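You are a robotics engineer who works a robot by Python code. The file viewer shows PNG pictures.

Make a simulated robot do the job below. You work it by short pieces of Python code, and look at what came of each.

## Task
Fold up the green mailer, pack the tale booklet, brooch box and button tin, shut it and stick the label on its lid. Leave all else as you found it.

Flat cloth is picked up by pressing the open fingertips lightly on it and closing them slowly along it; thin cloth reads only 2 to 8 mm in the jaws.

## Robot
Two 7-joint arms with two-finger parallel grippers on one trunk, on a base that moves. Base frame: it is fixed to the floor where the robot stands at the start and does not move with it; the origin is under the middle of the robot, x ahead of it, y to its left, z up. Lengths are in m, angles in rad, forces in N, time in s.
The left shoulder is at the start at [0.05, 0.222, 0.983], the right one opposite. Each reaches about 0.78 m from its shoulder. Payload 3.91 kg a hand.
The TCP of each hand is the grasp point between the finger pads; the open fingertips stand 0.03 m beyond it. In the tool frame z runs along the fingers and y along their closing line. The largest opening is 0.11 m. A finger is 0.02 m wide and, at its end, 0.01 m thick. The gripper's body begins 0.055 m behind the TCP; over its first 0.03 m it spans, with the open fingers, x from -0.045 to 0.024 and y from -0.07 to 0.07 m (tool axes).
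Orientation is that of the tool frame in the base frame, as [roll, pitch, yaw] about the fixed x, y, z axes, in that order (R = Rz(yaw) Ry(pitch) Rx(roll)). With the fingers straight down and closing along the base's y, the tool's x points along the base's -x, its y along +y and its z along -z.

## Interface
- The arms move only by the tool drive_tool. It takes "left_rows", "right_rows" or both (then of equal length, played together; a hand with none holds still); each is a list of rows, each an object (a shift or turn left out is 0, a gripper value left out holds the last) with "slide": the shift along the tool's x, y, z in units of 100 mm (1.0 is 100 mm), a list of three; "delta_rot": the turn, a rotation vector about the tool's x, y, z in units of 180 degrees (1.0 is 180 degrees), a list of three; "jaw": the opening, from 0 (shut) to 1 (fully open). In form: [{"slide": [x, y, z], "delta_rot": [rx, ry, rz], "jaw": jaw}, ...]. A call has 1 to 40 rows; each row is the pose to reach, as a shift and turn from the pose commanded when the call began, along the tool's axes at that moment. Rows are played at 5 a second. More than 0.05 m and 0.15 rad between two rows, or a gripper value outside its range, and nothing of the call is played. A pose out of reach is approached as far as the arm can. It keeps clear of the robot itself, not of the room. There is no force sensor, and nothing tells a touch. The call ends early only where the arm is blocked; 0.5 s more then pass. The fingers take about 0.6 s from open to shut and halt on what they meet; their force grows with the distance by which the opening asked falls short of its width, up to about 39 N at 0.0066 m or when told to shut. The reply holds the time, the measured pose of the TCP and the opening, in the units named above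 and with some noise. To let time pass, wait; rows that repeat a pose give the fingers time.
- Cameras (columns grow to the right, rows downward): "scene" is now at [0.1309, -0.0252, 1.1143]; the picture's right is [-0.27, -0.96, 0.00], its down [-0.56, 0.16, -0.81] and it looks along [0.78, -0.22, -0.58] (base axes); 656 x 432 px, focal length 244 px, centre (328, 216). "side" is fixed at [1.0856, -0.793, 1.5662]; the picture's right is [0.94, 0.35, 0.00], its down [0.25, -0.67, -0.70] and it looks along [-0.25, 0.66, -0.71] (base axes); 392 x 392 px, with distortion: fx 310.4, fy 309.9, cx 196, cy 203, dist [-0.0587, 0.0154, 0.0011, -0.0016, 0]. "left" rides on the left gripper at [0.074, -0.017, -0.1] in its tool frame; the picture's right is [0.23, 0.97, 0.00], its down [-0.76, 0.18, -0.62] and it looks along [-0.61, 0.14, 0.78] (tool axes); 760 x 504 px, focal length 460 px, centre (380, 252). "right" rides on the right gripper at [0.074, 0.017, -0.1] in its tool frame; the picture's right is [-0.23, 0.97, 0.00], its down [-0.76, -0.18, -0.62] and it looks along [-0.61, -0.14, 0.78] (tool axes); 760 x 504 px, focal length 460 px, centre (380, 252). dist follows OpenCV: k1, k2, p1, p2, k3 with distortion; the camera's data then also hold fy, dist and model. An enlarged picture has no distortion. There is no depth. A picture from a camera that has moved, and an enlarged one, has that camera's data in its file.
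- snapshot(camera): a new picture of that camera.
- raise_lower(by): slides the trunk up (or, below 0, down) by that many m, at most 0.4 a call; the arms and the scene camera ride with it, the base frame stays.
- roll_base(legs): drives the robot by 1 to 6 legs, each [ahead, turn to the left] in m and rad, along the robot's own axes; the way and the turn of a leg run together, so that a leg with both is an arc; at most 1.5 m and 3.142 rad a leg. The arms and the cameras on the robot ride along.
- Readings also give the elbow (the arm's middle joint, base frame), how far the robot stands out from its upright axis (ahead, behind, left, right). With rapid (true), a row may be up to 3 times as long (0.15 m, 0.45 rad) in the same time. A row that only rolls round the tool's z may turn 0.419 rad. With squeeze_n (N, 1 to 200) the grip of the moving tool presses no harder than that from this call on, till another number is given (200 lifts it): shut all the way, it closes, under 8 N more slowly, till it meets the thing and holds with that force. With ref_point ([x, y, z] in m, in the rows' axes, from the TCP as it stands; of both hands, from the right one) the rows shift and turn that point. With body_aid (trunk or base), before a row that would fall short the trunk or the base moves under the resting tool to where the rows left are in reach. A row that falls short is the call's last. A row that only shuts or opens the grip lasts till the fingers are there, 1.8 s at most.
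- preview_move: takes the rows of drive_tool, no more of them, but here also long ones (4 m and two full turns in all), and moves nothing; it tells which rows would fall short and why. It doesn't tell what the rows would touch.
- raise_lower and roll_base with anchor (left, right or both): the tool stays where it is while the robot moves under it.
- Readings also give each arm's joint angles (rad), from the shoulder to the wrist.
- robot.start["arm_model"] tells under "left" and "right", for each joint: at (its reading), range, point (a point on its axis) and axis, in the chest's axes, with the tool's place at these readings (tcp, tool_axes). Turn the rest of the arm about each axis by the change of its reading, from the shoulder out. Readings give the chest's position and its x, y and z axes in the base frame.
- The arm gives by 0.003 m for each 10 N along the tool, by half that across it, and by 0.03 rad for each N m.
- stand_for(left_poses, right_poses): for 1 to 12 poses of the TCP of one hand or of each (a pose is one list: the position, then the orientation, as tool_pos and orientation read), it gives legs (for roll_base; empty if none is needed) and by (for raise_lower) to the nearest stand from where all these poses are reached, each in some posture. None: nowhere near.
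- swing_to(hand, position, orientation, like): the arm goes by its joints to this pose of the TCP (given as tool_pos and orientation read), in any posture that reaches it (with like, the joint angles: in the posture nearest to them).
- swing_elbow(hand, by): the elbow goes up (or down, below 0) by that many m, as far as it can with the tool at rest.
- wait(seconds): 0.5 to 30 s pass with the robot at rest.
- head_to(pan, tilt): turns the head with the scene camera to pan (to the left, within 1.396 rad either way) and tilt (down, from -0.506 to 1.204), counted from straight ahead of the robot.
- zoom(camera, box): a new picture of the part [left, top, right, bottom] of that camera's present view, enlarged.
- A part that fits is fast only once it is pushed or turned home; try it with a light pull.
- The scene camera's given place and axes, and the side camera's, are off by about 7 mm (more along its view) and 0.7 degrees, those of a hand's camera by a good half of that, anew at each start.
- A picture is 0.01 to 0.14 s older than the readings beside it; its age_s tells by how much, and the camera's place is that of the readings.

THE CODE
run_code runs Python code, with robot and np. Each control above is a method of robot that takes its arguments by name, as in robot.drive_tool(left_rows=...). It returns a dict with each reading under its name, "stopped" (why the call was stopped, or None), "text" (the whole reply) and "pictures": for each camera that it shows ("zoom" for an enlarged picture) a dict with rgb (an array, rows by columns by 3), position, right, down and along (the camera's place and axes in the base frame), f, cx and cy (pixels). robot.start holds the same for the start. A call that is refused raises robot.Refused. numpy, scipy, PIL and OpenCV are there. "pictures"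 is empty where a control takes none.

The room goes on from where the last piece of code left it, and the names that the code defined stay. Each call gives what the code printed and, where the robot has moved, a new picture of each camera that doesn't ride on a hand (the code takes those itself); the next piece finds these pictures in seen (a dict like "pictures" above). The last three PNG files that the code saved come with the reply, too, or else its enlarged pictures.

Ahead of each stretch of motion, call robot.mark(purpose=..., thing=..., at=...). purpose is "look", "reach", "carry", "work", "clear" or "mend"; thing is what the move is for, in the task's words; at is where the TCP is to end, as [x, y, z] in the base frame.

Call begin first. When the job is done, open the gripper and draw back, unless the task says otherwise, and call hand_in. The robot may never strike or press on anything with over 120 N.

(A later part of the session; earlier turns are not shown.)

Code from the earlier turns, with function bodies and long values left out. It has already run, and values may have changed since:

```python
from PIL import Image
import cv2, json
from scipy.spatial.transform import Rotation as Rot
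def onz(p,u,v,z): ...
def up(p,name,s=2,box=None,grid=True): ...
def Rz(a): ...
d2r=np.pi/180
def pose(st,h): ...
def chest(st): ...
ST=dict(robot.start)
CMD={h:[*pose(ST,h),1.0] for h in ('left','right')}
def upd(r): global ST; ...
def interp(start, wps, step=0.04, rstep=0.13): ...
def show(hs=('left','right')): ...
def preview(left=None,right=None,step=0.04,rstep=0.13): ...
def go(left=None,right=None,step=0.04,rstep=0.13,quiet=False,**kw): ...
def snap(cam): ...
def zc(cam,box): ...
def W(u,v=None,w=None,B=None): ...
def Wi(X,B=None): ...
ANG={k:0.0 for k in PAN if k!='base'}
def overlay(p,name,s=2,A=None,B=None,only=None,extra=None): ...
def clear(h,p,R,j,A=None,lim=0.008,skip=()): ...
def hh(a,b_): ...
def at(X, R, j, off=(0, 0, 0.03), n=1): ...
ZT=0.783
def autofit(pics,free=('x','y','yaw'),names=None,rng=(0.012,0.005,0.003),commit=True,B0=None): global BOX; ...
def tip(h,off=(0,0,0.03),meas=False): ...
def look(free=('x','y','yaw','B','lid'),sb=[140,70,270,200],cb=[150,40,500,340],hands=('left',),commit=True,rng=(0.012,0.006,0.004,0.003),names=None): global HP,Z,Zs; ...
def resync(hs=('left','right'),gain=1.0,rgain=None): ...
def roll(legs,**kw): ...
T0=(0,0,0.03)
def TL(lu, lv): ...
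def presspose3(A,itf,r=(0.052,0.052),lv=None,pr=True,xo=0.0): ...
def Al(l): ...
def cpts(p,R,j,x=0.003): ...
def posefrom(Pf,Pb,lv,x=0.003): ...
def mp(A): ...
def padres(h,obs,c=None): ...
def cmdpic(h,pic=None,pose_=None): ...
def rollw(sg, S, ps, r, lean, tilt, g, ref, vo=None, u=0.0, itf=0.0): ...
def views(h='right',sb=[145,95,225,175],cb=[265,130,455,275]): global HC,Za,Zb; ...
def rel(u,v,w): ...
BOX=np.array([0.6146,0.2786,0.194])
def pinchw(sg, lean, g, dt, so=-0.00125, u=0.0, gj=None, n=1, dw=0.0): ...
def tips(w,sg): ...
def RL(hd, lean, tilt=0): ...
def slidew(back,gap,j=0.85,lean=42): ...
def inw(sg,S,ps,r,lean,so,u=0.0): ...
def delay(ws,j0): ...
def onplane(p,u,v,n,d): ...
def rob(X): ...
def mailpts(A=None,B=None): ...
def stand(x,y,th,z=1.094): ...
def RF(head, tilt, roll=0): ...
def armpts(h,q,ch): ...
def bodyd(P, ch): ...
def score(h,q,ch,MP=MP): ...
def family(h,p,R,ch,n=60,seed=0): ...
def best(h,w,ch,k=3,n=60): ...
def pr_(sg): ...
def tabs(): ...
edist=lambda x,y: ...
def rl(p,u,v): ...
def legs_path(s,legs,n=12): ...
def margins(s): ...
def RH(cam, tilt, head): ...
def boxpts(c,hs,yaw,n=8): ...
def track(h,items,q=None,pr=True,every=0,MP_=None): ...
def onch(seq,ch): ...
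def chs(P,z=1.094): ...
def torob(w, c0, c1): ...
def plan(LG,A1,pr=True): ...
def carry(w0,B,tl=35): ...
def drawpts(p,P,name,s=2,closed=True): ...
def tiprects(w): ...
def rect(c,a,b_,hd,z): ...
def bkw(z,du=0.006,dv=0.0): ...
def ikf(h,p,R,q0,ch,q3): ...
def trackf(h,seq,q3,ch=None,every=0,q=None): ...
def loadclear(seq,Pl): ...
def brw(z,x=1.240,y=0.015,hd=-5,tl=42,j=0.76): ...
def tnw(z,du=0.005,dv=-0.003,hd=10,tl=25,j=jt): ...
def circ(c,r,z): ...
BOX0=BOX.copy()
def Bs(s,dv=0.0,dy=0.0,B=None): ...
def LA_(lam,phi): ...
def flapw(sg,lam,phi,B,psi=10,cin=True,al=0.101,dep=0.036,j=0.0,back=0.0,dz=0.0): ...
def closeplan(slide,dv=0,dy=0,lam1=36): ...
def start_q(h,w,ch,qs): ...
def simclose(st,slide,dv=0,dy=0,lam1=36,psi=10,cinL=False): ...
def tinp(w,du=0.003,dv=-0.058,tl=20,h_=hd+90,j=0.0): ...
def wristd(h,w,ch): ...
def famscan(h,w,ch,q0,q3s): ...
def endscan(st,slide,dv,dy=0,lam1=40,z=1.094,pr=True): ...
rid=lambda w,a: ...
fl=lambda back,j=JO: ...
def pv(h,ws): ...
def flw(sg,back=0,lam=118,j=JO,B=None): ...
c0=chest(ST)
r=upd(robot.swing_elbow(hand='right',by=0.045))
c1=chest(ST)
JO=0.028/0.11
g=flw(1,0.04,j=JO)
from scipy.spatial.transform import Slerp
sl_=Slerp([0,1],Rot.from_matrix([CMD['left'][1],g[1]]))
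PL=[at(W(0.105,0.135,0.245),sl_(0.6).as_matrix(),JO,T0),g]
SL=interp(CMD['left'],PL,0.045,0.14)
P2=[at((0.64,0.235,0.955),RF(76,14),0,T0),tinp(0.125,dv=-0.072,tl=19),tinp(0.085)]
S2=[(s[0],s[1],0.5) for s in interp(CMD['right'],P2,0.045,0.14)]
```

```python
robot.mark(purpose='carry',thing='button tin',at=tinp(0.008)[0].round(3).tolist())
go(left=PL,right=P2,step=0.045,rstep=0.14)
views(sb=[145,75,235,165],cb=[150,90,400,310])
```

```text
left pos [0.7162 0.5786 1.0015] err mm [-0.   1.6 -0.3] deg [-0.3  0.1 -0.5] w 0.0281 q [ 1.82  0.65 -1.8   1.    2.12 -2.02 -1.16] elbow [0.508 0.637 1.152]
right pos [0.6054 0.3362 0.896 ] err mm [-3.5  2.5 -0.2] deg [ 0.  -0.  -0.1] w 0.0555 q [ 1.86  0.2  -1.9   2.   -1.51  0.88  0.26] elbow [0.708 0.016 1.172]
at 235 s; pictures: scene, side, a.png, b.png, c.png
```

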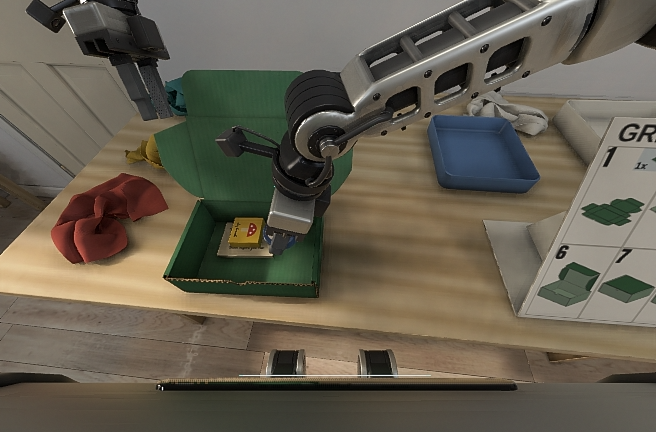

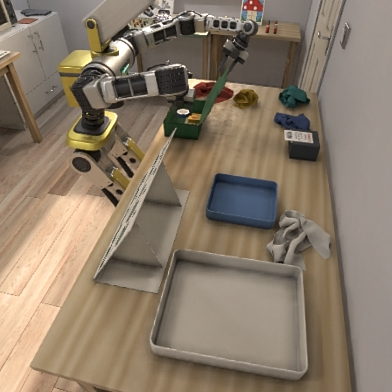

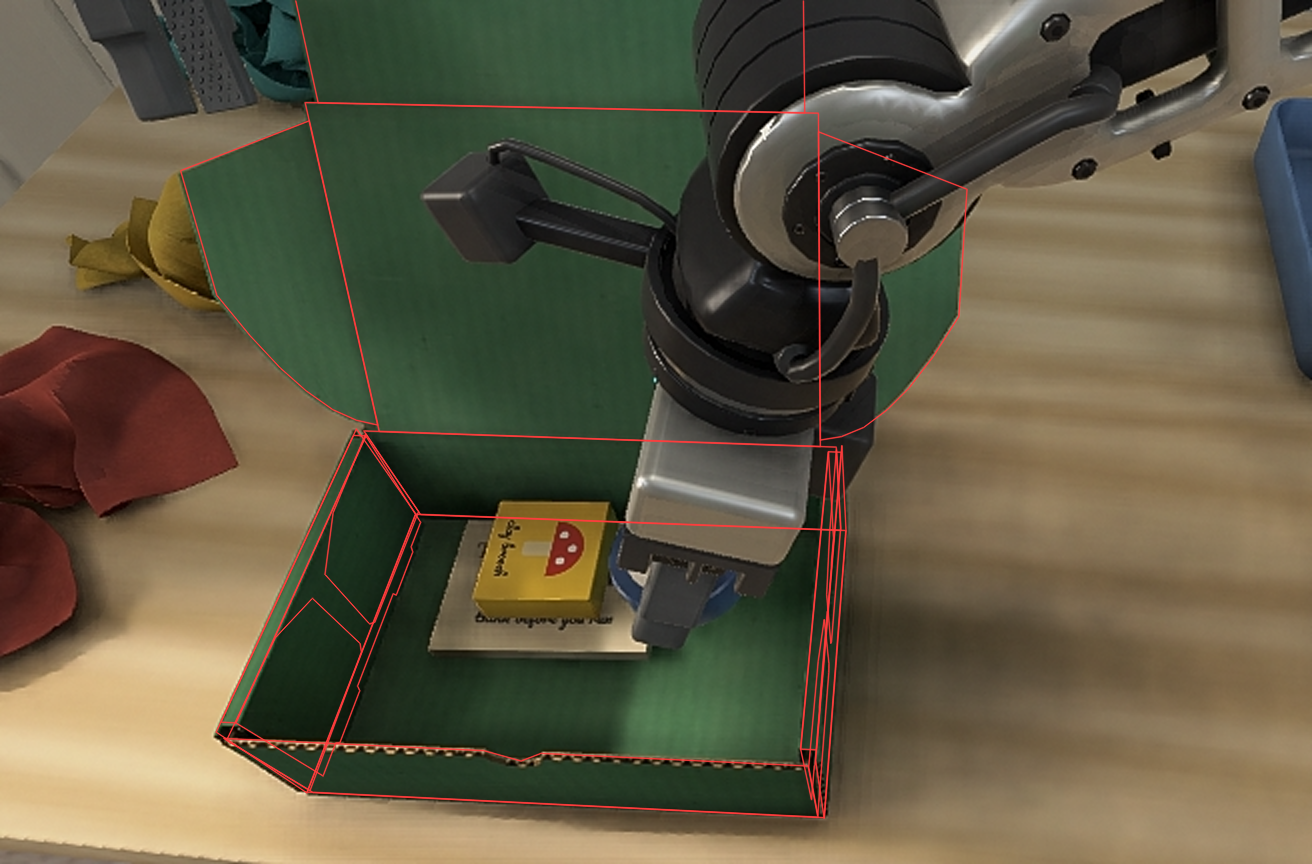

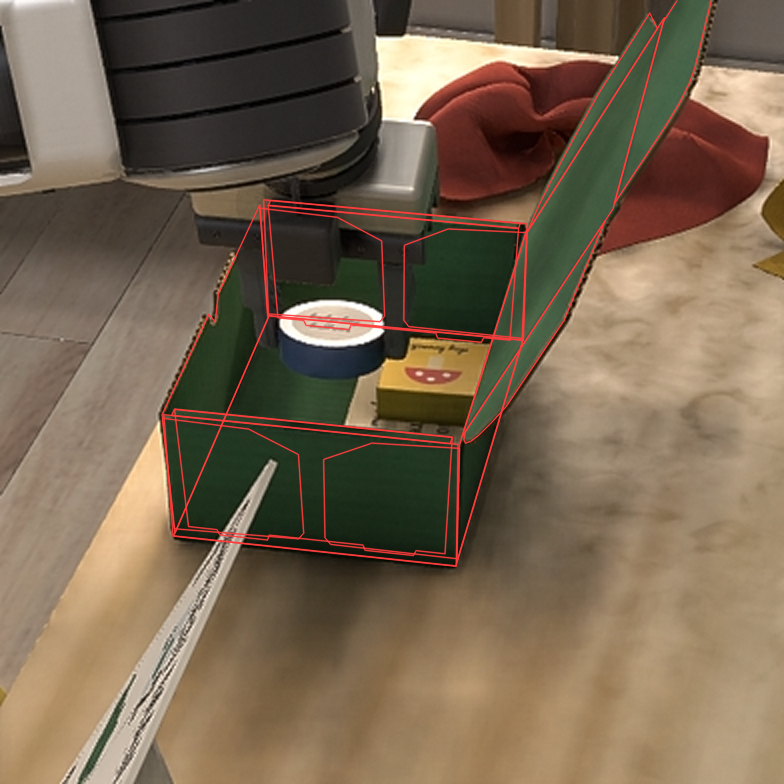

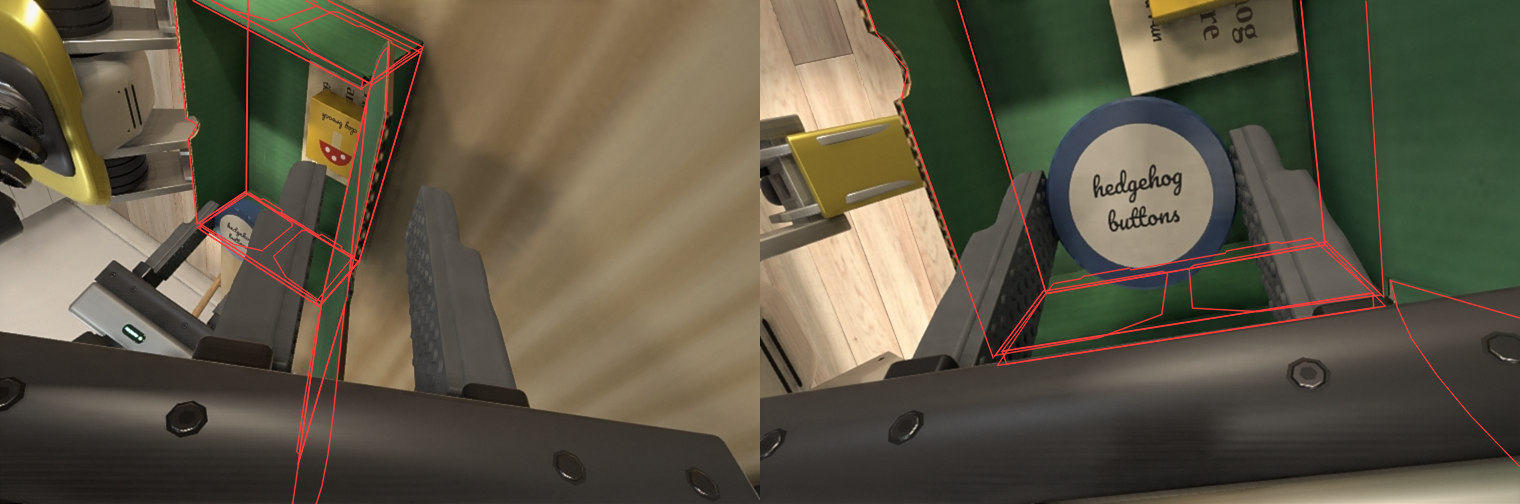

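```python
resync(('right',),gain=0.9);show(('right',))
p=HC['right'];print('booklet corners',Wi(onz(p,1130-760,95,ZT+0.006)).round(4),Wi(onz(p,1298-760,52,ZT+0.006)).round(4))
pm,Rm=pose(ST,'right');tp=pm+Rm@np.array(T0);print('tip',Wi(tp).round(4))
for dz in (0.009,0.011,0.013):
    E=[onz(p,u-760,v,tp[2]+dz) for u,v in ((1048,190),(1237,192),(1140,96),(1140,288))];print(dz,[Wi(e).round(4).tolist() for e in E])
```

```text
right resync [-3.2  2.8 -0.5] [-0.06 -0.08 -0.04]
right pos [0.6054 0.3362 0.896 ] err mm [-0.6 -0.1  0.2] deg [ 0.1  0.  -0.1] w 0.0555 q [ 1.86  0.2  -1.9   2.   -1.51  0.88  0.26] elbow [0.708 0.016 1.172]
booklet corners [-0.0054 -0.0245  0.006 ] [ 0.0701 -0.0229  0.006 ]
tip [ 0.0001 -0.0509  0.0848]
0.009 [[-0.0269, -0.0473, 0.0938], [0.0278, -0.059, 0.0938], [0.0058, -0.0271, 0.0938], [-0.0065, -0.0835, 0.0938]]
0.011 [[-0.0263, -0.047, 0.0958], [0.0277, -0.0585, 0.0958], [0.006, -0.0271, 0.0958], [-0.0062, -0.0827, 0.0958]]
0.013 [[-0.0256, -0.0468, 0.0978], [0.0275, -0.0581, 0.0978], [0.0061, -0.0272, 0.0978], [-0.0058, -0.0819, 0.0978]]
at 235 s; pictures: none, as the robot has not moved
```

```python
D_=[tinp(0.04,du=0.0,dv=-0.059,tl=21),tinp(0.016,du=0.0,dv=-0.059,tl=22),tinp(0.0085,du=0.0,dv=-0.059,tl=22)]
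print(clear('right',D_[-1][0],D_[-1][1],0.66,lim=0.01))
go(right=D_,step=0.03)
print(tip('right',meas=True).round(4))
robot.mark(purpose='clear',thing='button tin',at=D_[-1][0].round(3).tolist())
go(right=[(None,None,0.66,1)],squeeze_n=200)
Rc=snap('right');up(Rc,'a.png',1)
up_=[tinp(0.05,du=0,dv=-0.06,tl=21,j=0.66),tinp(0.105,du=0.008,dv=-0.07,tl=18,j=0.6)]
g=flw(-1,0.04,j=JO);sl_=Slerp([0,1],Rot.from_matrix([up_[-1][1],g[1]]))
PR=up_+[at(W(0.06,-0.125,0.185),sl_(0.45).as_matrix(),0.4,T0),at(W(0.112,-0.146,0.21),sl_(0.82).as_matrix(),JO,T0),g]
S=interp(CMD['right'],PR,0.045,0.14);print(len(S));track('right',onch(S+interp(S[-1],[flw(-1,0,j=JO)]),chest(ST)),every=3)
print([clear('right',*s,lim=0.02) for s in S[2:]]);print('hh',min(hh(tuple(CMD['left']),s) for s in S))
```

```text
[('base', 'tip+', 4.6), ('base', 'tip-', 4.6), ('SR', 'rail', 7.2), ('SR', 'block', 8.5), ('brR', 'rail', 5.9), ('brR', 'block', 8.5), ('IR', 'rail', 5.9)]
right pos [0.6074 0.3306 0.8188] err mm [ 1.1 -0.6 -0.5] deg [-0.2  0.1  0. ] w 0.0555 q [ 1.7   0.18 -2.05  1.97 -1.77  0.74  0.34] elbow [0.713 0.024 1.127]
[ 0.0009 -0.0559  0.0079]
right pos [0.6075 0.3304 0.8187] err mm [ 1.2 -0.8 -0.6] deg [-0.1  0.1  0. ] w 0.0726 q [ 1.7   0.18 -2.05  1.98 -1.77  0.74  0.34] elbow [0.713 0.024 1.127]
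9
    2 [ 1.91  0.23 -1.88  2.   -1.42  0.93  0.19] elbow [0.7  0.   1.19] [-0.     0.09   0.13   0.133  0.51   0.037  0.268 -0.103]
    5 [ 1.93  0.4  -1.74  1.72 -0.97  1.31 -0.27] elbow [ 0.7  -0.05  1.19] [-0.     0.091  0.131  0.187  0.701  0.037  0.247 -0.143]
    8 [ 1.81  0.19 -1.76  1.02 -0.81  1.74 -0.62] elbow [0.71 0.02 1.16] [-0.     0.07   0.128  0.19   0.266  0.019  0.258 -0.278]
right 10 rows: ik -0.0001 arm-board 0.054 arm-mailer 0.093 body 0.133 lim 0.27 hand-mailer 0.013 hand-things 0.246 dq -0.28 
    q [ 1.76  0.23 -1.78  1.16 -0.83  1.63 -0.58] elbow [0.713 0.009 1.148]
[[], [], [], [], [], [('DR', 'tip+', 18.9)], [('DR', 'tip+', 18.0), ('DR', 'tip-', 19.3)]]
hh (159.8, 'cam')
at 237 s; pictures: scene, side, a.png
```

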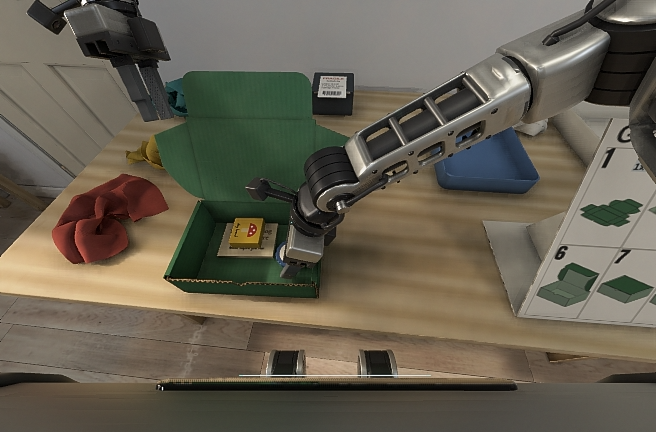

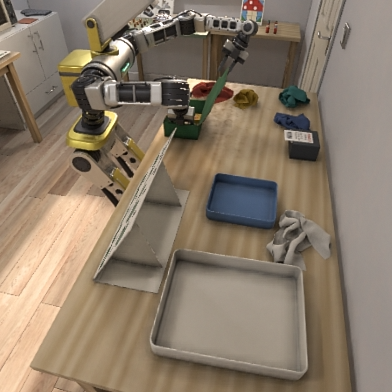

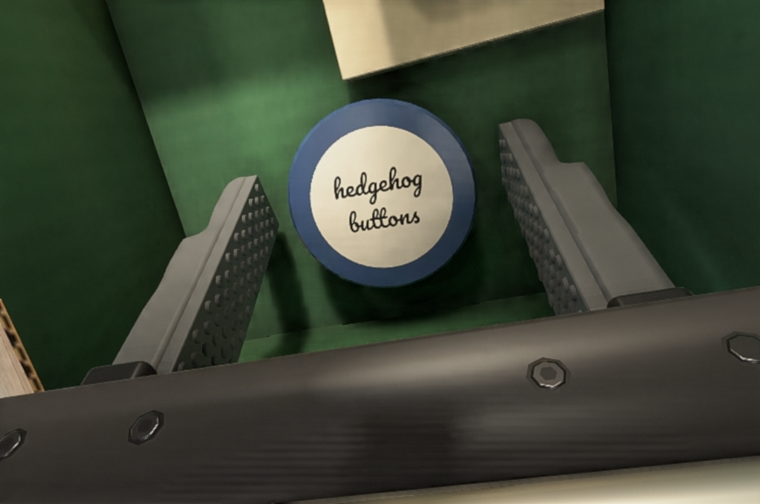

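```python
robot.mark(purpose='reach',thing='green mailer dust flaps',at=flw(-1,0)[0].round(3).tolist())
go(right=PR,step=0.045,rstep=0.14);show(('left',))
look(free=('x','y','yaw','lid'),sb=[140,60,270,190],cb=[100,40,450,340],hands=('left','right'),commit=False)
```

```text
right pos [0.7736 0.2736 1.0002] err mm [-2.1 -1.9 -1.6] deg [ 0.   0.5 -0.1] w 0.0281 q [ 1.78  0.21 -1.71  1.04 -0.84  1.76 -0.6 ] elbow [0.711 0.016 1.15 ]
left pos [0.7161 0.5784 1.0018] err mm [-0.1  1.4  0. ] deg [-0.1 -0.2 -0.3] w 0.0281 q [ 1.82  0.65 -1.8   1.01  2.12 -2.01 -1.16] elbow [0.507 0.633 1.154]
n [375, 346, 212, 108] med mm 1.25 B [0.5928 0.3957 0.1965] deg 11.26 {'lid': np.float64(-27.7)}
at 239 s; pictures: scene, side, a.png, b.png, c.png
```

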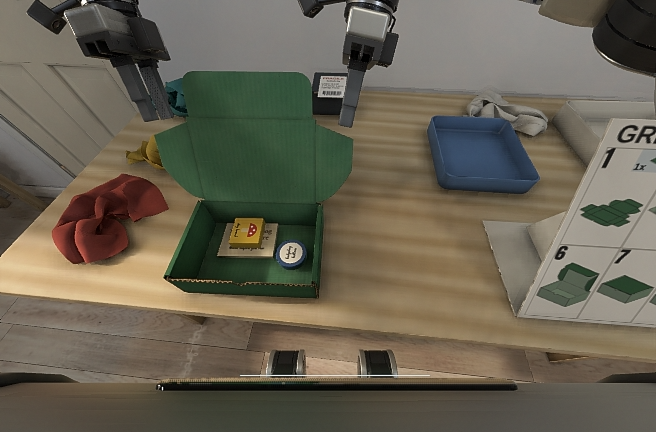

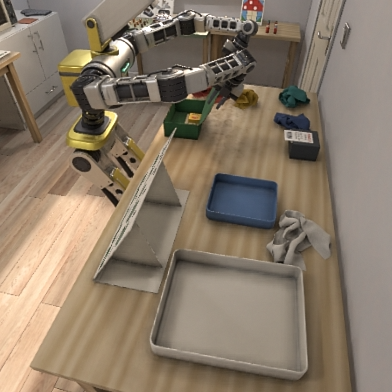

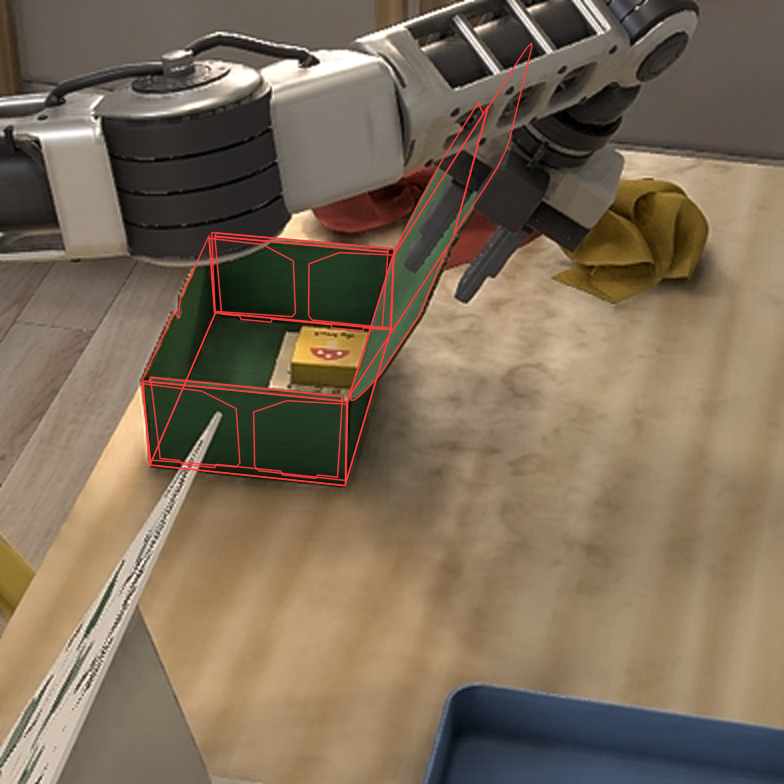

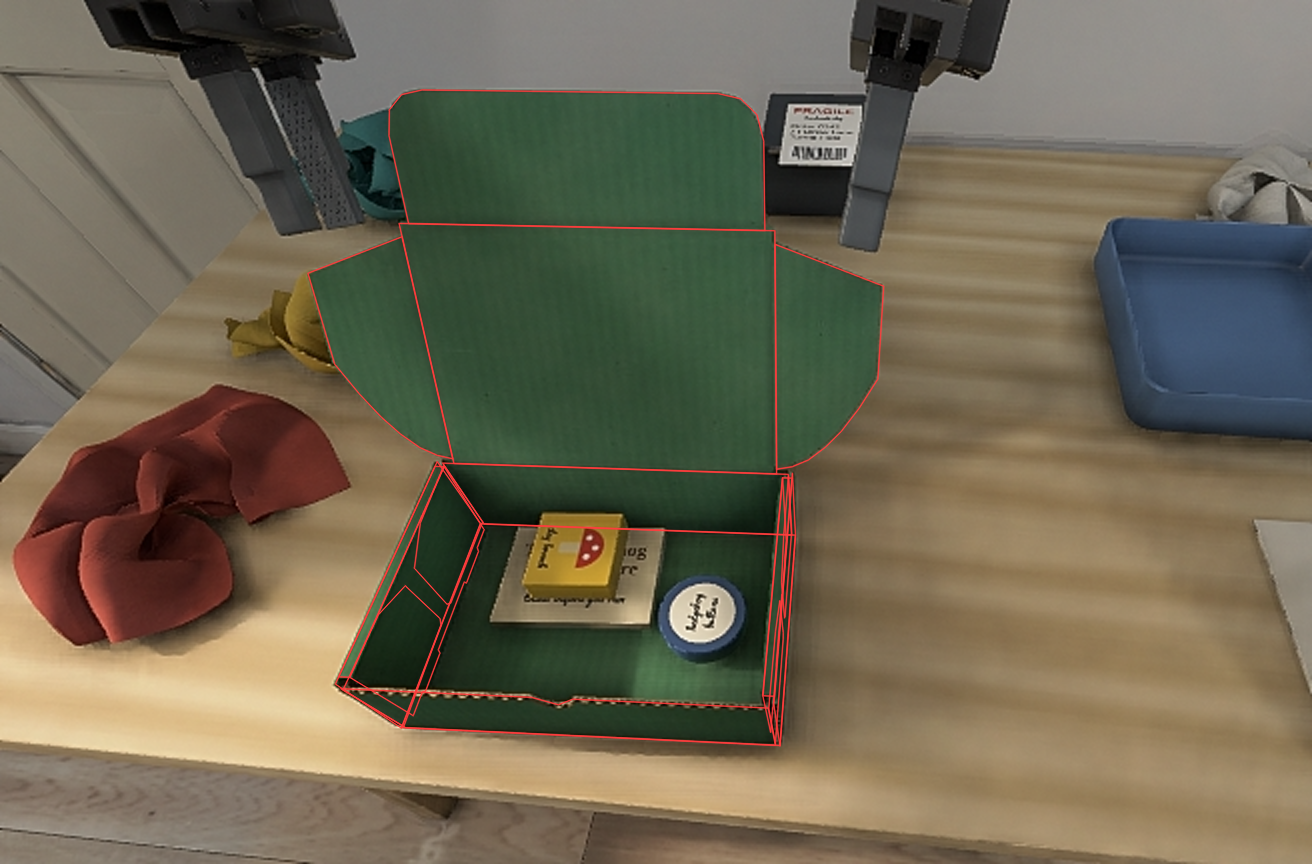

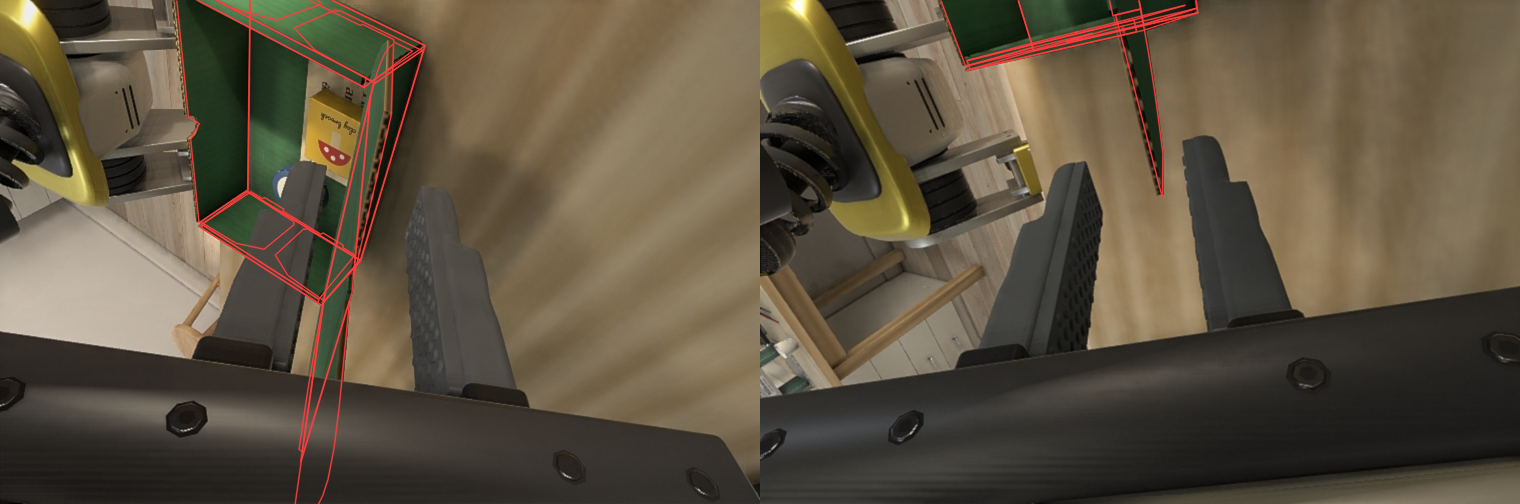

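```python
SLD=0.20;PHI=97
def cpath(f):
    s=f*f*(3-2*f);g=min(1,f/0.84);ph=PHI*(1-(1-g)**1.25)
    return (118.2-50*f**1.8,ph,Bs(SLD*(0.5*s+0.5*f**1.6)))
PL1=[cpath(f) for f in np.linspace(0,1,21)[1:]]
PL2=[(l,PHI,Bs(SLD)) for l in np.linspace(68.2,40,7)[1:]]
FW=lambda sg,pl,dz=0.001,j=0.0:[flapw(sg,l,p,B,10,sg<0,j=j,dz=dz) for l,p,B in pl]
c1=chest(ST)
for h,sg in (('left',1),('right',-1)):
    ws=[flw(sg,0,j=0)]+FW(sg,PL1+PL2)
    print(h,'max step',max(np.linalg.norm(a[0]-b_[0]) for a,b_ in zip(ws,ws[1:])).round(3),max(Rot.from_matrix(a[1].T@b_[1]).magnitude() for a,b_ in zip(ws,ws[1:])).round(3))
    track(h,onch([w[:3] for w in ws],c1),every=4,MP_=mailpts(LA_(40,PHI),Bs(SLD)))
    print(pv(h,ws))
    o=[]
    for l,p,_ in PL1+PL2:
        w=flapw(sg,l,p,BOX,10,sg<0);o.append(clear(h,w[0],w[1],0.03,A=LA_(l,p),lim=0.008,skip=('DL','DR')))
    print([ (i,c) for i,c in enumerate(o) if c])
print('hh',min(hh(a[:3],b_[:3]) for a,b_ in zip(FW(1,PL1+PL2),FW(-1,PL1+PL2))))
print([(round(l),round(p)) for l,p,_ in PL1])
```

```text
Traceback (most recent call last):
  File "code226", line 11, in <module>
    print(h,'max step',max(np.linalg.norm(a[0]-b_[0]) for a,b_ in zip(ws,ws[1:])).round(3),max(Rot.from_matrix(a[1].T@b_[1]).magnitude() for a,b_ in zip(ws,ws[1:])).round(3))
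                                                                                           ^^^^^^^^^^^^^^^^^^^^^^^^^^^^^^^^^^^^^^^^^^^^^^^^^^^^^^^^^^^^^^^^^^^^^^^^^^^^^^^
AttributeError: 'float' object has no attribute 'round'
at 239 s; pictures: none, as the robot has not moved
```

```python
for h,sg in (('left',1),('right',-1)):
    ws=[flw(sg,0,j=0)]+FW(sg,PL1+PL2)
    print(h,'max step %.3f %.3f'%(max(np.linalg.norm(a[0]-b_[0]) for a,b_ in zip(ws,ws[1:])),max(Rot.from_matrix(a[1].T@b_[1]).magnitude() for a,b_ in zip(ws,ws[1:]))))
    track(h,onch([w[:3] for w in ws],c1),every=4,MP_=mailpts(LA_(40,PHI),Bs(SLD)))
    print(pv(h,ws))
    o=[]
    for l,p,_ in PL1+PL2:
        w=flapw(sg,l,p,BOX,10,sg<0);o.append(clear(h,w[0],w[1],0.03,A=LA_(l,p),lim=0.008,skip=('DL','DR')))
    print([ (i,c) for i,c in enumerate(o) if c])
print('hh',min(hh(a[:3],b_[:3]) for a,b_ in zip(FW(1,PL1+PL2),FW(-1,PL1+PL2))))
print([(round(l),round(p)) for l,p,_ in PL1])
```

```text
left max step 0.011 0.125
    3 [ 1.85  0.78 -1.85  1.3   2.11 -1.83 -0.68] elbow [0.48 0.66 1.15] [-0.     0.546  0.148  0.254  0.178  0.03   0.113 -0.133]
    7 [ 1.93  0.81 -1.89  1.43  2.04 -1.69 -0.18] elbow [0.46 0.66 1.17] [-0.     0.546  0.155  0.254  0.314  0.016  0.128 -0.124]
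    11 [ 2.    0.8  -1.93  1.55  1.93 -1.53  0.31] elbow [0.46 0.66 1.18] [-0.     0.546  0.152  0.247  0.479  0.008  0.133 -0.121]
    15 [ 2.04  0.81 -1.98  1.69  1.74 -1.34  0.79] elbow [0.46 0.66 1.19] [-0.     0.52   0.135  0.237  0.585  0.011  0.131 -0.118]
    19 [ 2.04  0.88 -2.04  1.89  1.41 -1.12  1.12] elbow [0.44 0.67 1.18] [-0.     0.502  0.099  0.225  0.526  0.009  0.119 -0.103]
    23 [ 1.95  1.03 -2.12  2.19  0.77 -1.02  1.55] elbow [0.41 0.69 1.15] [-0.     0.494  0.068  0.186  0.323 -0.01   0.103 -0.187]
left 27 rows: ik -0.0001 arm-board 0.493 arm-mailer 0.068 body 0.150 lim 0.10 hand-mailer -0.010 hand-things 0.076 dq -0.20 
    q [ 1.74  1.09 -2.16  2.3   0.17 -1.09  1.86] elbow [0.399 0.7   1.111]
every row is in reach
[(10, [('tuck', 'block', 7.6)]), (11, [('tuck', 'block', 6.9)]), (12, [('tuck', 'block', 6.3)]), (13, [('tuck', 'block', 5.6)]), (14, [('tuck', 'block', 5.0)]), (15, [('tuck', 'block', 3.8)]), (16, [('tuck', 'block', 3.0)]), (17, [('tuck', 'block', 3.0)]), (18, [('tuck', 'block', 3.0)]), (19, [('tuck', 'block', 3.0)]), (20, [('tuck', 'block', 3.0)]), (21, [('tuck', 'block', 3.0)]), (22, [('tuck', 'block', 3.0)]), (23, [('tuck', 'block', 3.0)]), (24, [('tuck', 'block', 3.0)]), (25, [('tuck', 'block', 3.0)])]
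right max step 0.011 0.125
    3 [ 1.82  0.25 -1.79  1.26 -0.87  1.57 -0.16] elbow [0.71 0.   1.16] [-0.     0.066  0.153  0.195  0.44   0.03   0.252 -0.129]
    7 [ 1.94  0.21 -1.88  1.31 -0.9   1.46  0.32] elbow [0.7  0.01 1.2 ] [-0.     0.1    0.157  0.183  0.548  0.016  0.262 -0.116]
    11 [ 2.04  0.12 -1.99  1.33 -0.97  1.34  0.77] elbow [0.69 0.03 1.22] [-0.     0.132  0.153  0.167  0.524  0.008  0.27  -0.111]
    15 [ 2.13  0.03 -2.11  1.38 -1.09  1.18  1.22] elbow [0.67 0.06 1.25] [-0.     0.16   0.135  0.153  0.429  0.01   0.264 -0.114]
    19 [ 2.23 -0.05 -2.25  1.55 -1.33  0.95  1.62] elbow [0.65 0.07 1.27] [-0.     0.185  0.099  0.128  0.319  0.009  0.244 -0.102]
    23 [ 2.35 -0.26 -2.41  1.81 -1.81  0.82  2.32] elbow [0.6  0.12 1.29] [-0.     0.22   0.068  0.077  0.142 -0.01   0.251 -0.199]
right 27 rows: ik -0.0001 arm-board 0.046 arm-mailer 0.068 body 0.070 lim 0.03 hand-mailer -0.010 hand-things 0.241 dq -0.20 
    q [ 2.23 -0.37 -2.43  1.9  -2.15  1.12  2.72] elbow [0.61  0.155 1.251]
every row is in reach
[]
hh (61.8, 'body')
[(118, 7), (117, 14), (117, 21), (115, 28), (114, 35), (112, 41), (111, 48), (109, 54), (106, 60), (104, 66), (101, 71), (98, 77), (95, 82), (92, 87), (88, 91), (85, 95), (81, 97), (77, 97), (73, 97), (68, 97)]
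at 239 s; pictures: scene, side
```

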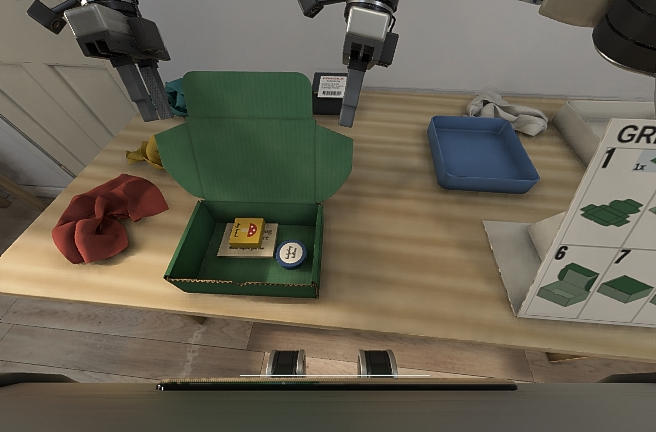

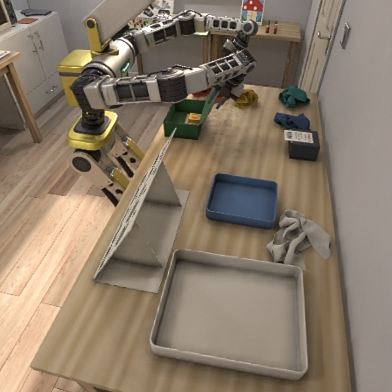

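```python
resync(gain=0.6)
DEP={1:0.039,-1:0.036}
FW=lambda sg,pl,dz=0.001,j=0.0,back=0.0:[flapw(sg,l,p,B,10,sg<0,dep=DEP[sg],j=j,dz=dz,back=back) for l,p,B in pl]
g0=[(118.3,0,BOX0)]
gl=FW(1,g0,0,JO)[0];gr=FW(-1,g0,0,JO)[0]
robot.mark(purpose='reach',thing='green mailer dust flaps',at=gr[0].round(3).tolist())
go(left=[gl[:3]+(2,)],right=[gr[:3]+(2,)])
views(sb=[160,60,250,150],cb=[130,60,400,260])
```

```text
left resync [-0.3  1.4  0.7] [-0.18 -0.14 -0.32]
right resync [-1.7 -2.5 -1.5] [ 0.08  0.59 -0.07]
left pos [0.7005 0.5703 0.9672] err mm [1.  0.6 0.5] deg [0.3 0.  0.1] w 0.0281 q [ 1.8   0.71 -1.87  1.16  2.14 -1.9  -1.11] elbow [0.496 0.649 1.147]
right pos [0.7564 0.2779 0.9648] err mm [-0.4 -0.9 -1.9] deg [-0.  -0.1 -0.2] w 0.0281 q [ 1.74  0.23 -1.75  1.16 -0.85  1.64 -0.56] elbow [0.71  0.008 1.144]
at 240 s; pictures: scene, side, a.png, b.png, c.png
```

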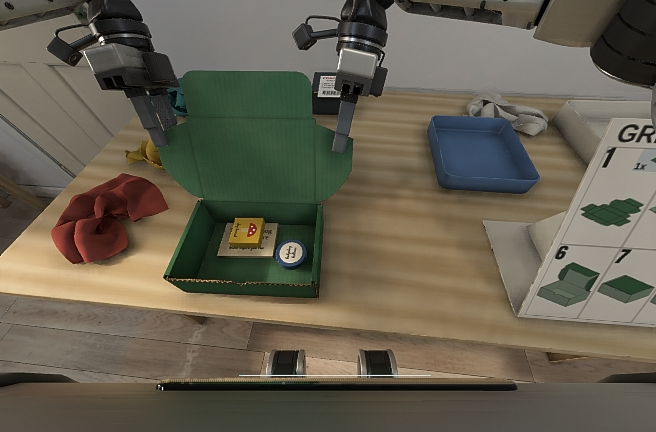

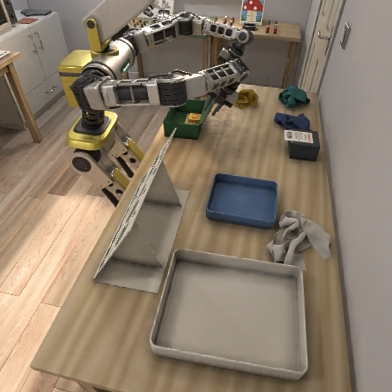

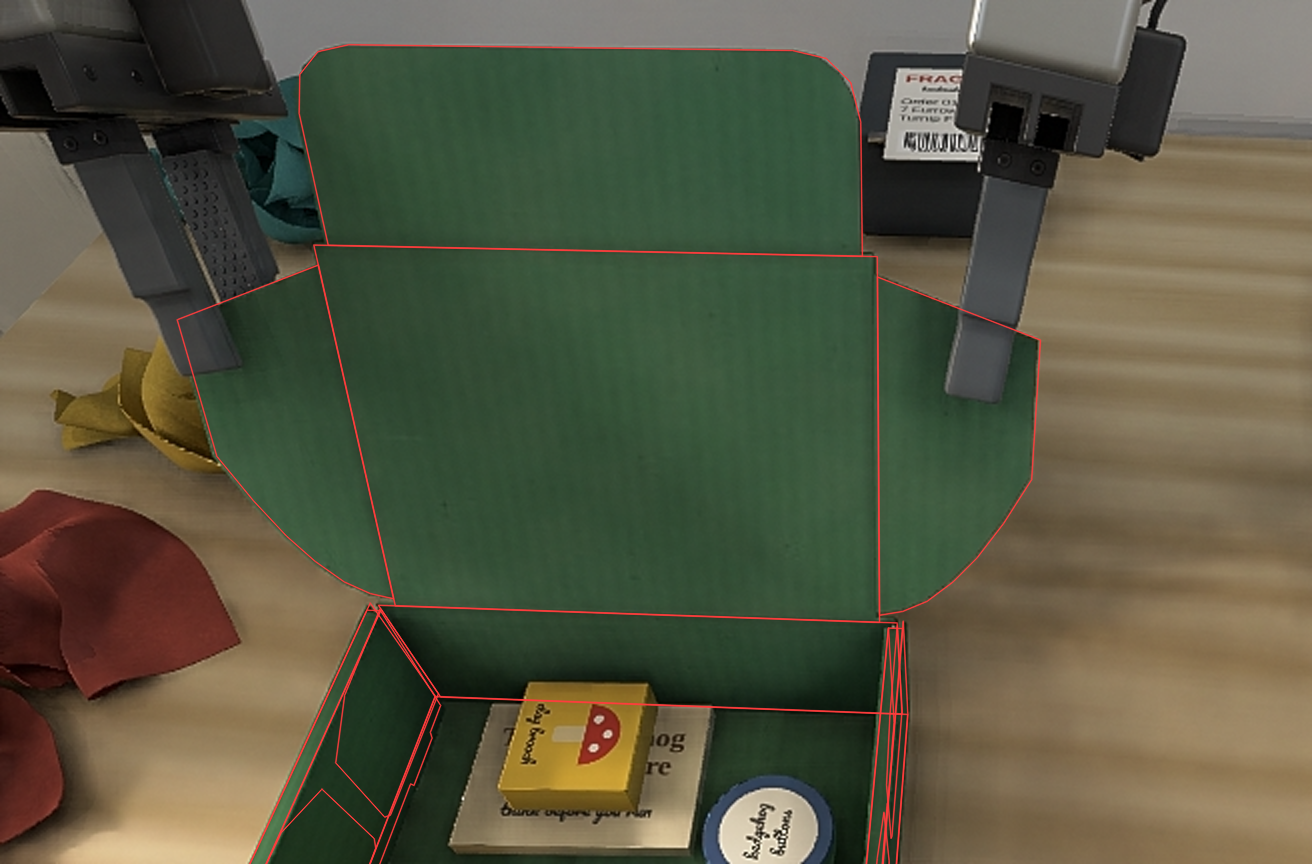

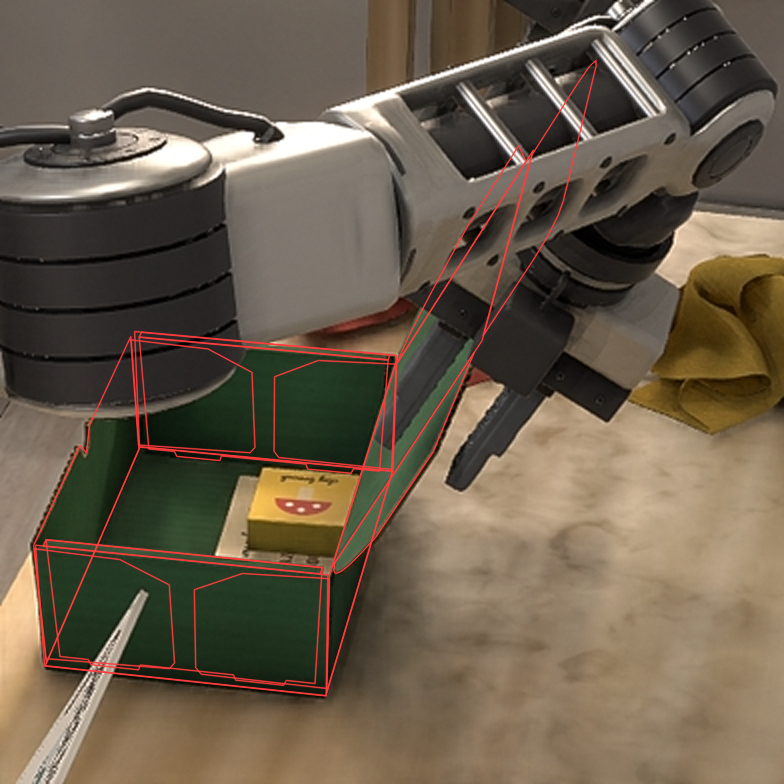

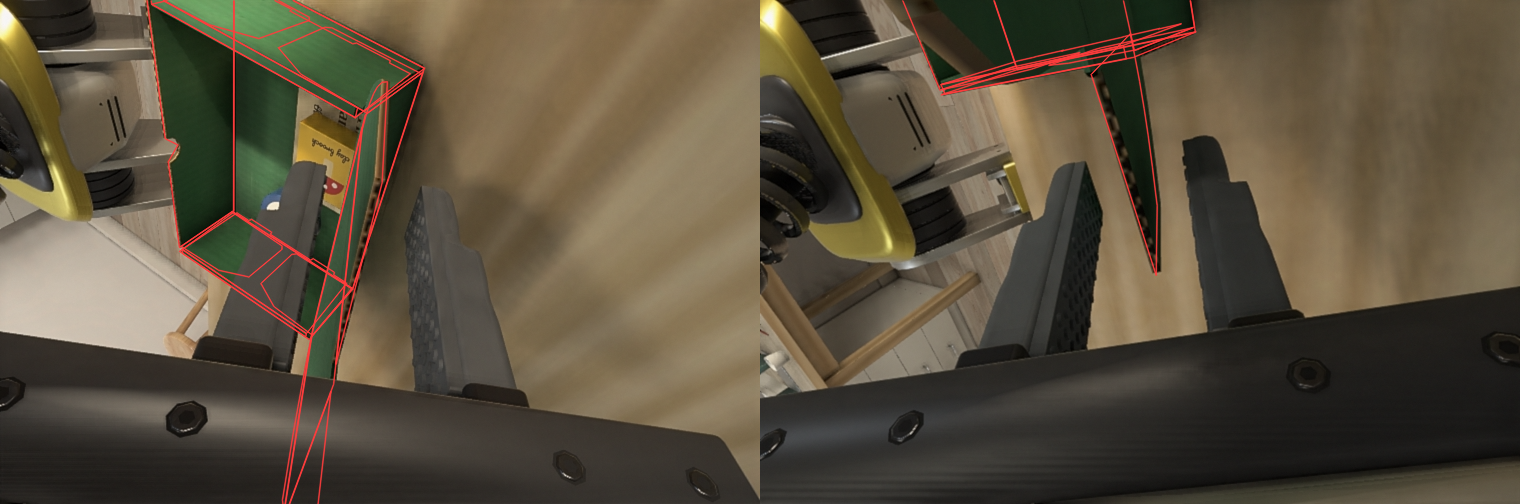

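```python
go(left=[(None,None,0.0,1)],right=[(None,None,0.0,1)],squeeze_n=200)
assert 0.0005<ST['left_grip_width']<0.004 and 0.0005<ST['right_grip_width']<0.004
robot.mark(purpose='work',thing='green mailer lid and dust flaps',at=FW(-1,PL2)[-1][0].round(3).tolist())
go(left=FW(1,PL1[:17]),right=FW(-1,PL1[:17]),step=0.05,rstep=0.148)
l,p,B=PL1[16];ANG.update(LA_(l,p));BOX=B.copy()
views(sb=[170,70,260,160],cb=[130,40,400,240])
```

```text
left pos [0.7002 0.5702 0.9676] err mm [0.7 0.5 0.9] deg [0.3 0.  0.1] w 0.0018 q [ 1.81  0.72 -1.87  1.16  2.14 -1.9  -1.12] elbow [0.496 0.649 1.147]
right pos [0.7566 0.2785 0.966 ] err mm [-0.2 -0.3 -0.7] deg [-0.   0.  -0.3] w 0.0017 q [ 1.74  0.22 -1.75  1.15 -0.85  1.65 -0.56] elbow [0.713 0.009 1.145]
left pos [0.754  0.5281 0.975 ] err mm [ 0.7 -1.6  0.3] deg [-0.   0.2 -0.1] w 0.0018 q [ 2.14  0.8  -2.13  1.78  1.66 -1.17  1.  ] elbow [0.448 0.654 1.203]
right pos [0.7982 0.3333 0.9744] err mm [ 3.2 -0.2 -0.8] deg [ 0.2 -0.2  0.5] w 0.0017 q [ 2.2  -0.03 -2.21  1.44 -1.14  1.04  1.41] elbow [0.653 0.069 1.257]
at 244 s; pictures: scene, side, a.png, b.png, c.png
```

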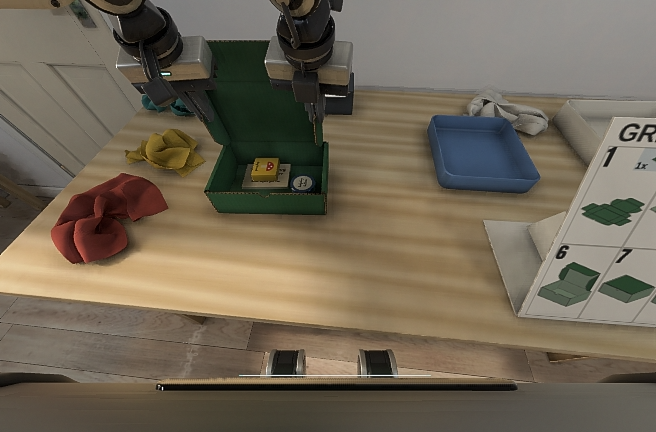

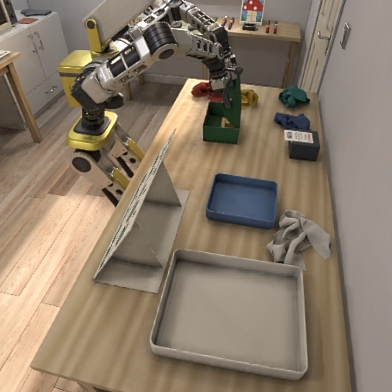

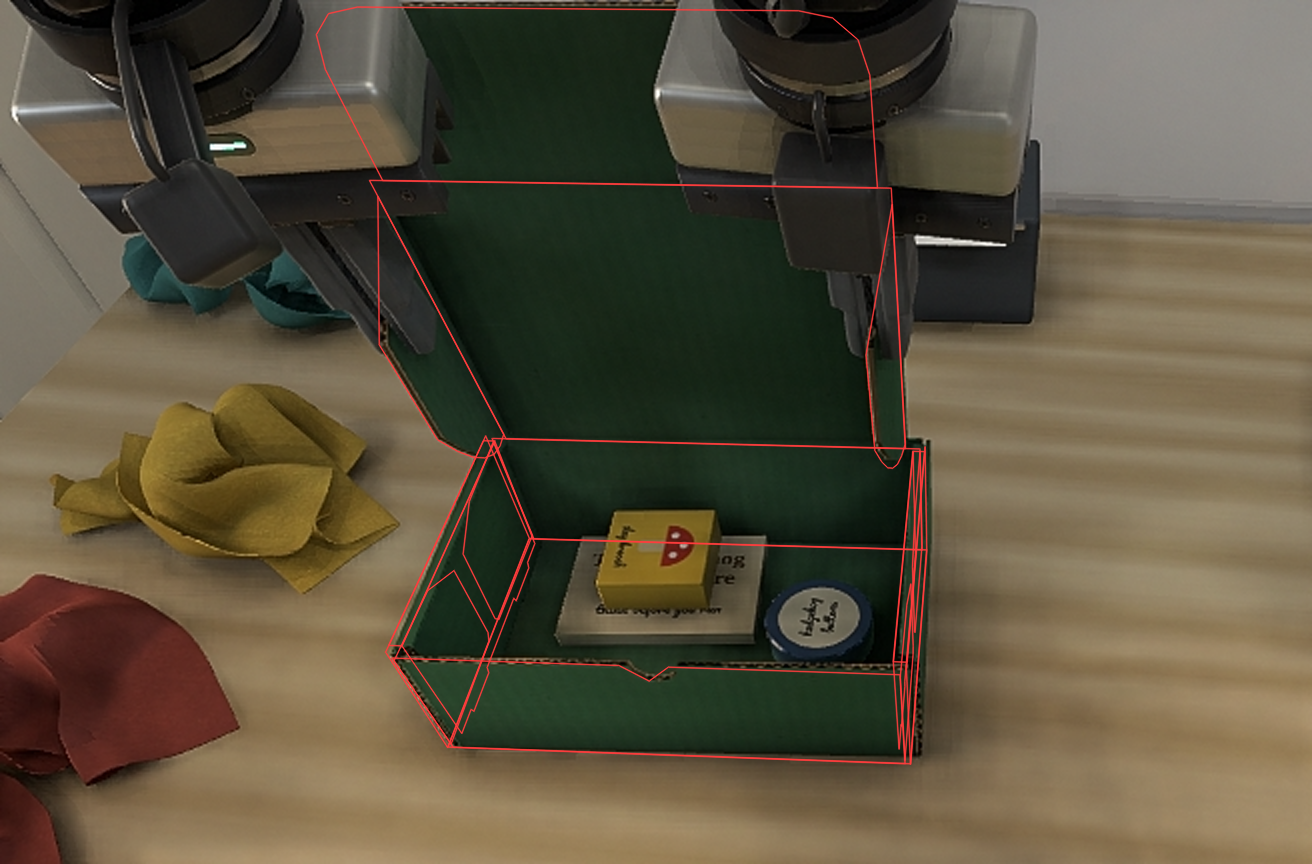

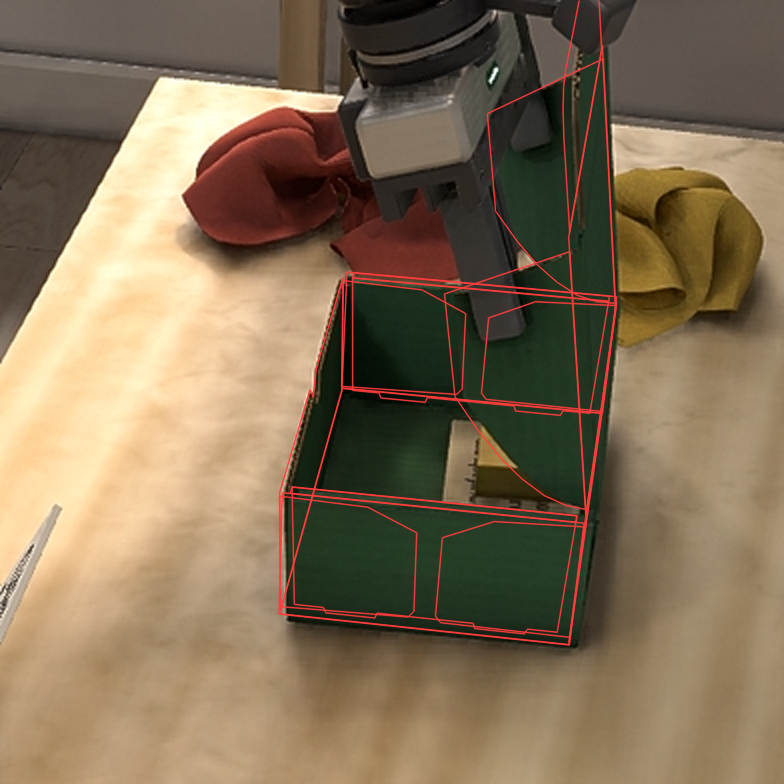

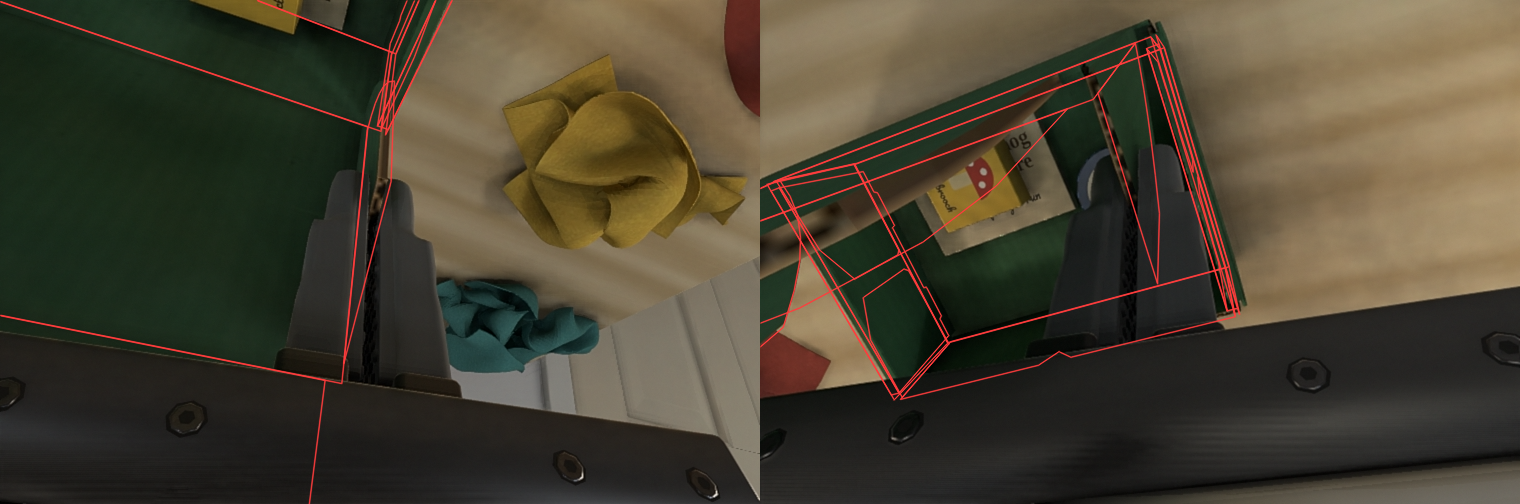

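```python
Z1=zc('scene',[200,115,290,205]);Z2=zc('scene',[280,115,370,205]);Lc=snap('left');Rc=snap('right')
def br(im,g=0.6): return (255*(im/255.)**g).astype(np.uint8)
Image.fromarray(np.hstack([br(Z1['rgb']),br(Z2['rgb'])])).save('a.png')
Image.fromarray(np.hstack([cv2.resize(br(Lc['rgb'][0:240,280:500]),None,fx=3,fy=3,interpolation=cv2.INTER_CUBIC),cv2.resize(br(Rc['rgb'][0:240,280:500]),None,fx=3,fy=3,interpolation=cv2.INTER_CUBIC)])).save('b.png')
Zs=zc('side',[170,70,260,160]);Z=zc('scene',[130,40,400,240])
B_,A_=autofit([Zs,Z],free=('x','y','yaw','lid','DL','DR'),commit=False,rng=(0.008,0.005,0.003));print(Wi([B_[0],B_[1],ZT]),(B_[2]-BOX[2])/d2r)
overlay(Z,'c.png',2,A=A_,B=B_)
```

```text
n [390, 292] med mm 0.95 B [0.7646 0.4279 0.2099] deg 12.02 {'lid': np.float64(10.3), 'DL': np.float64(97.4), 'DR': np.float64(97.7)}
[ 0.003 -0.002  0.   ] 0.8718006446315905
at 244 s; pictures: a.png, b.png, c.png
```

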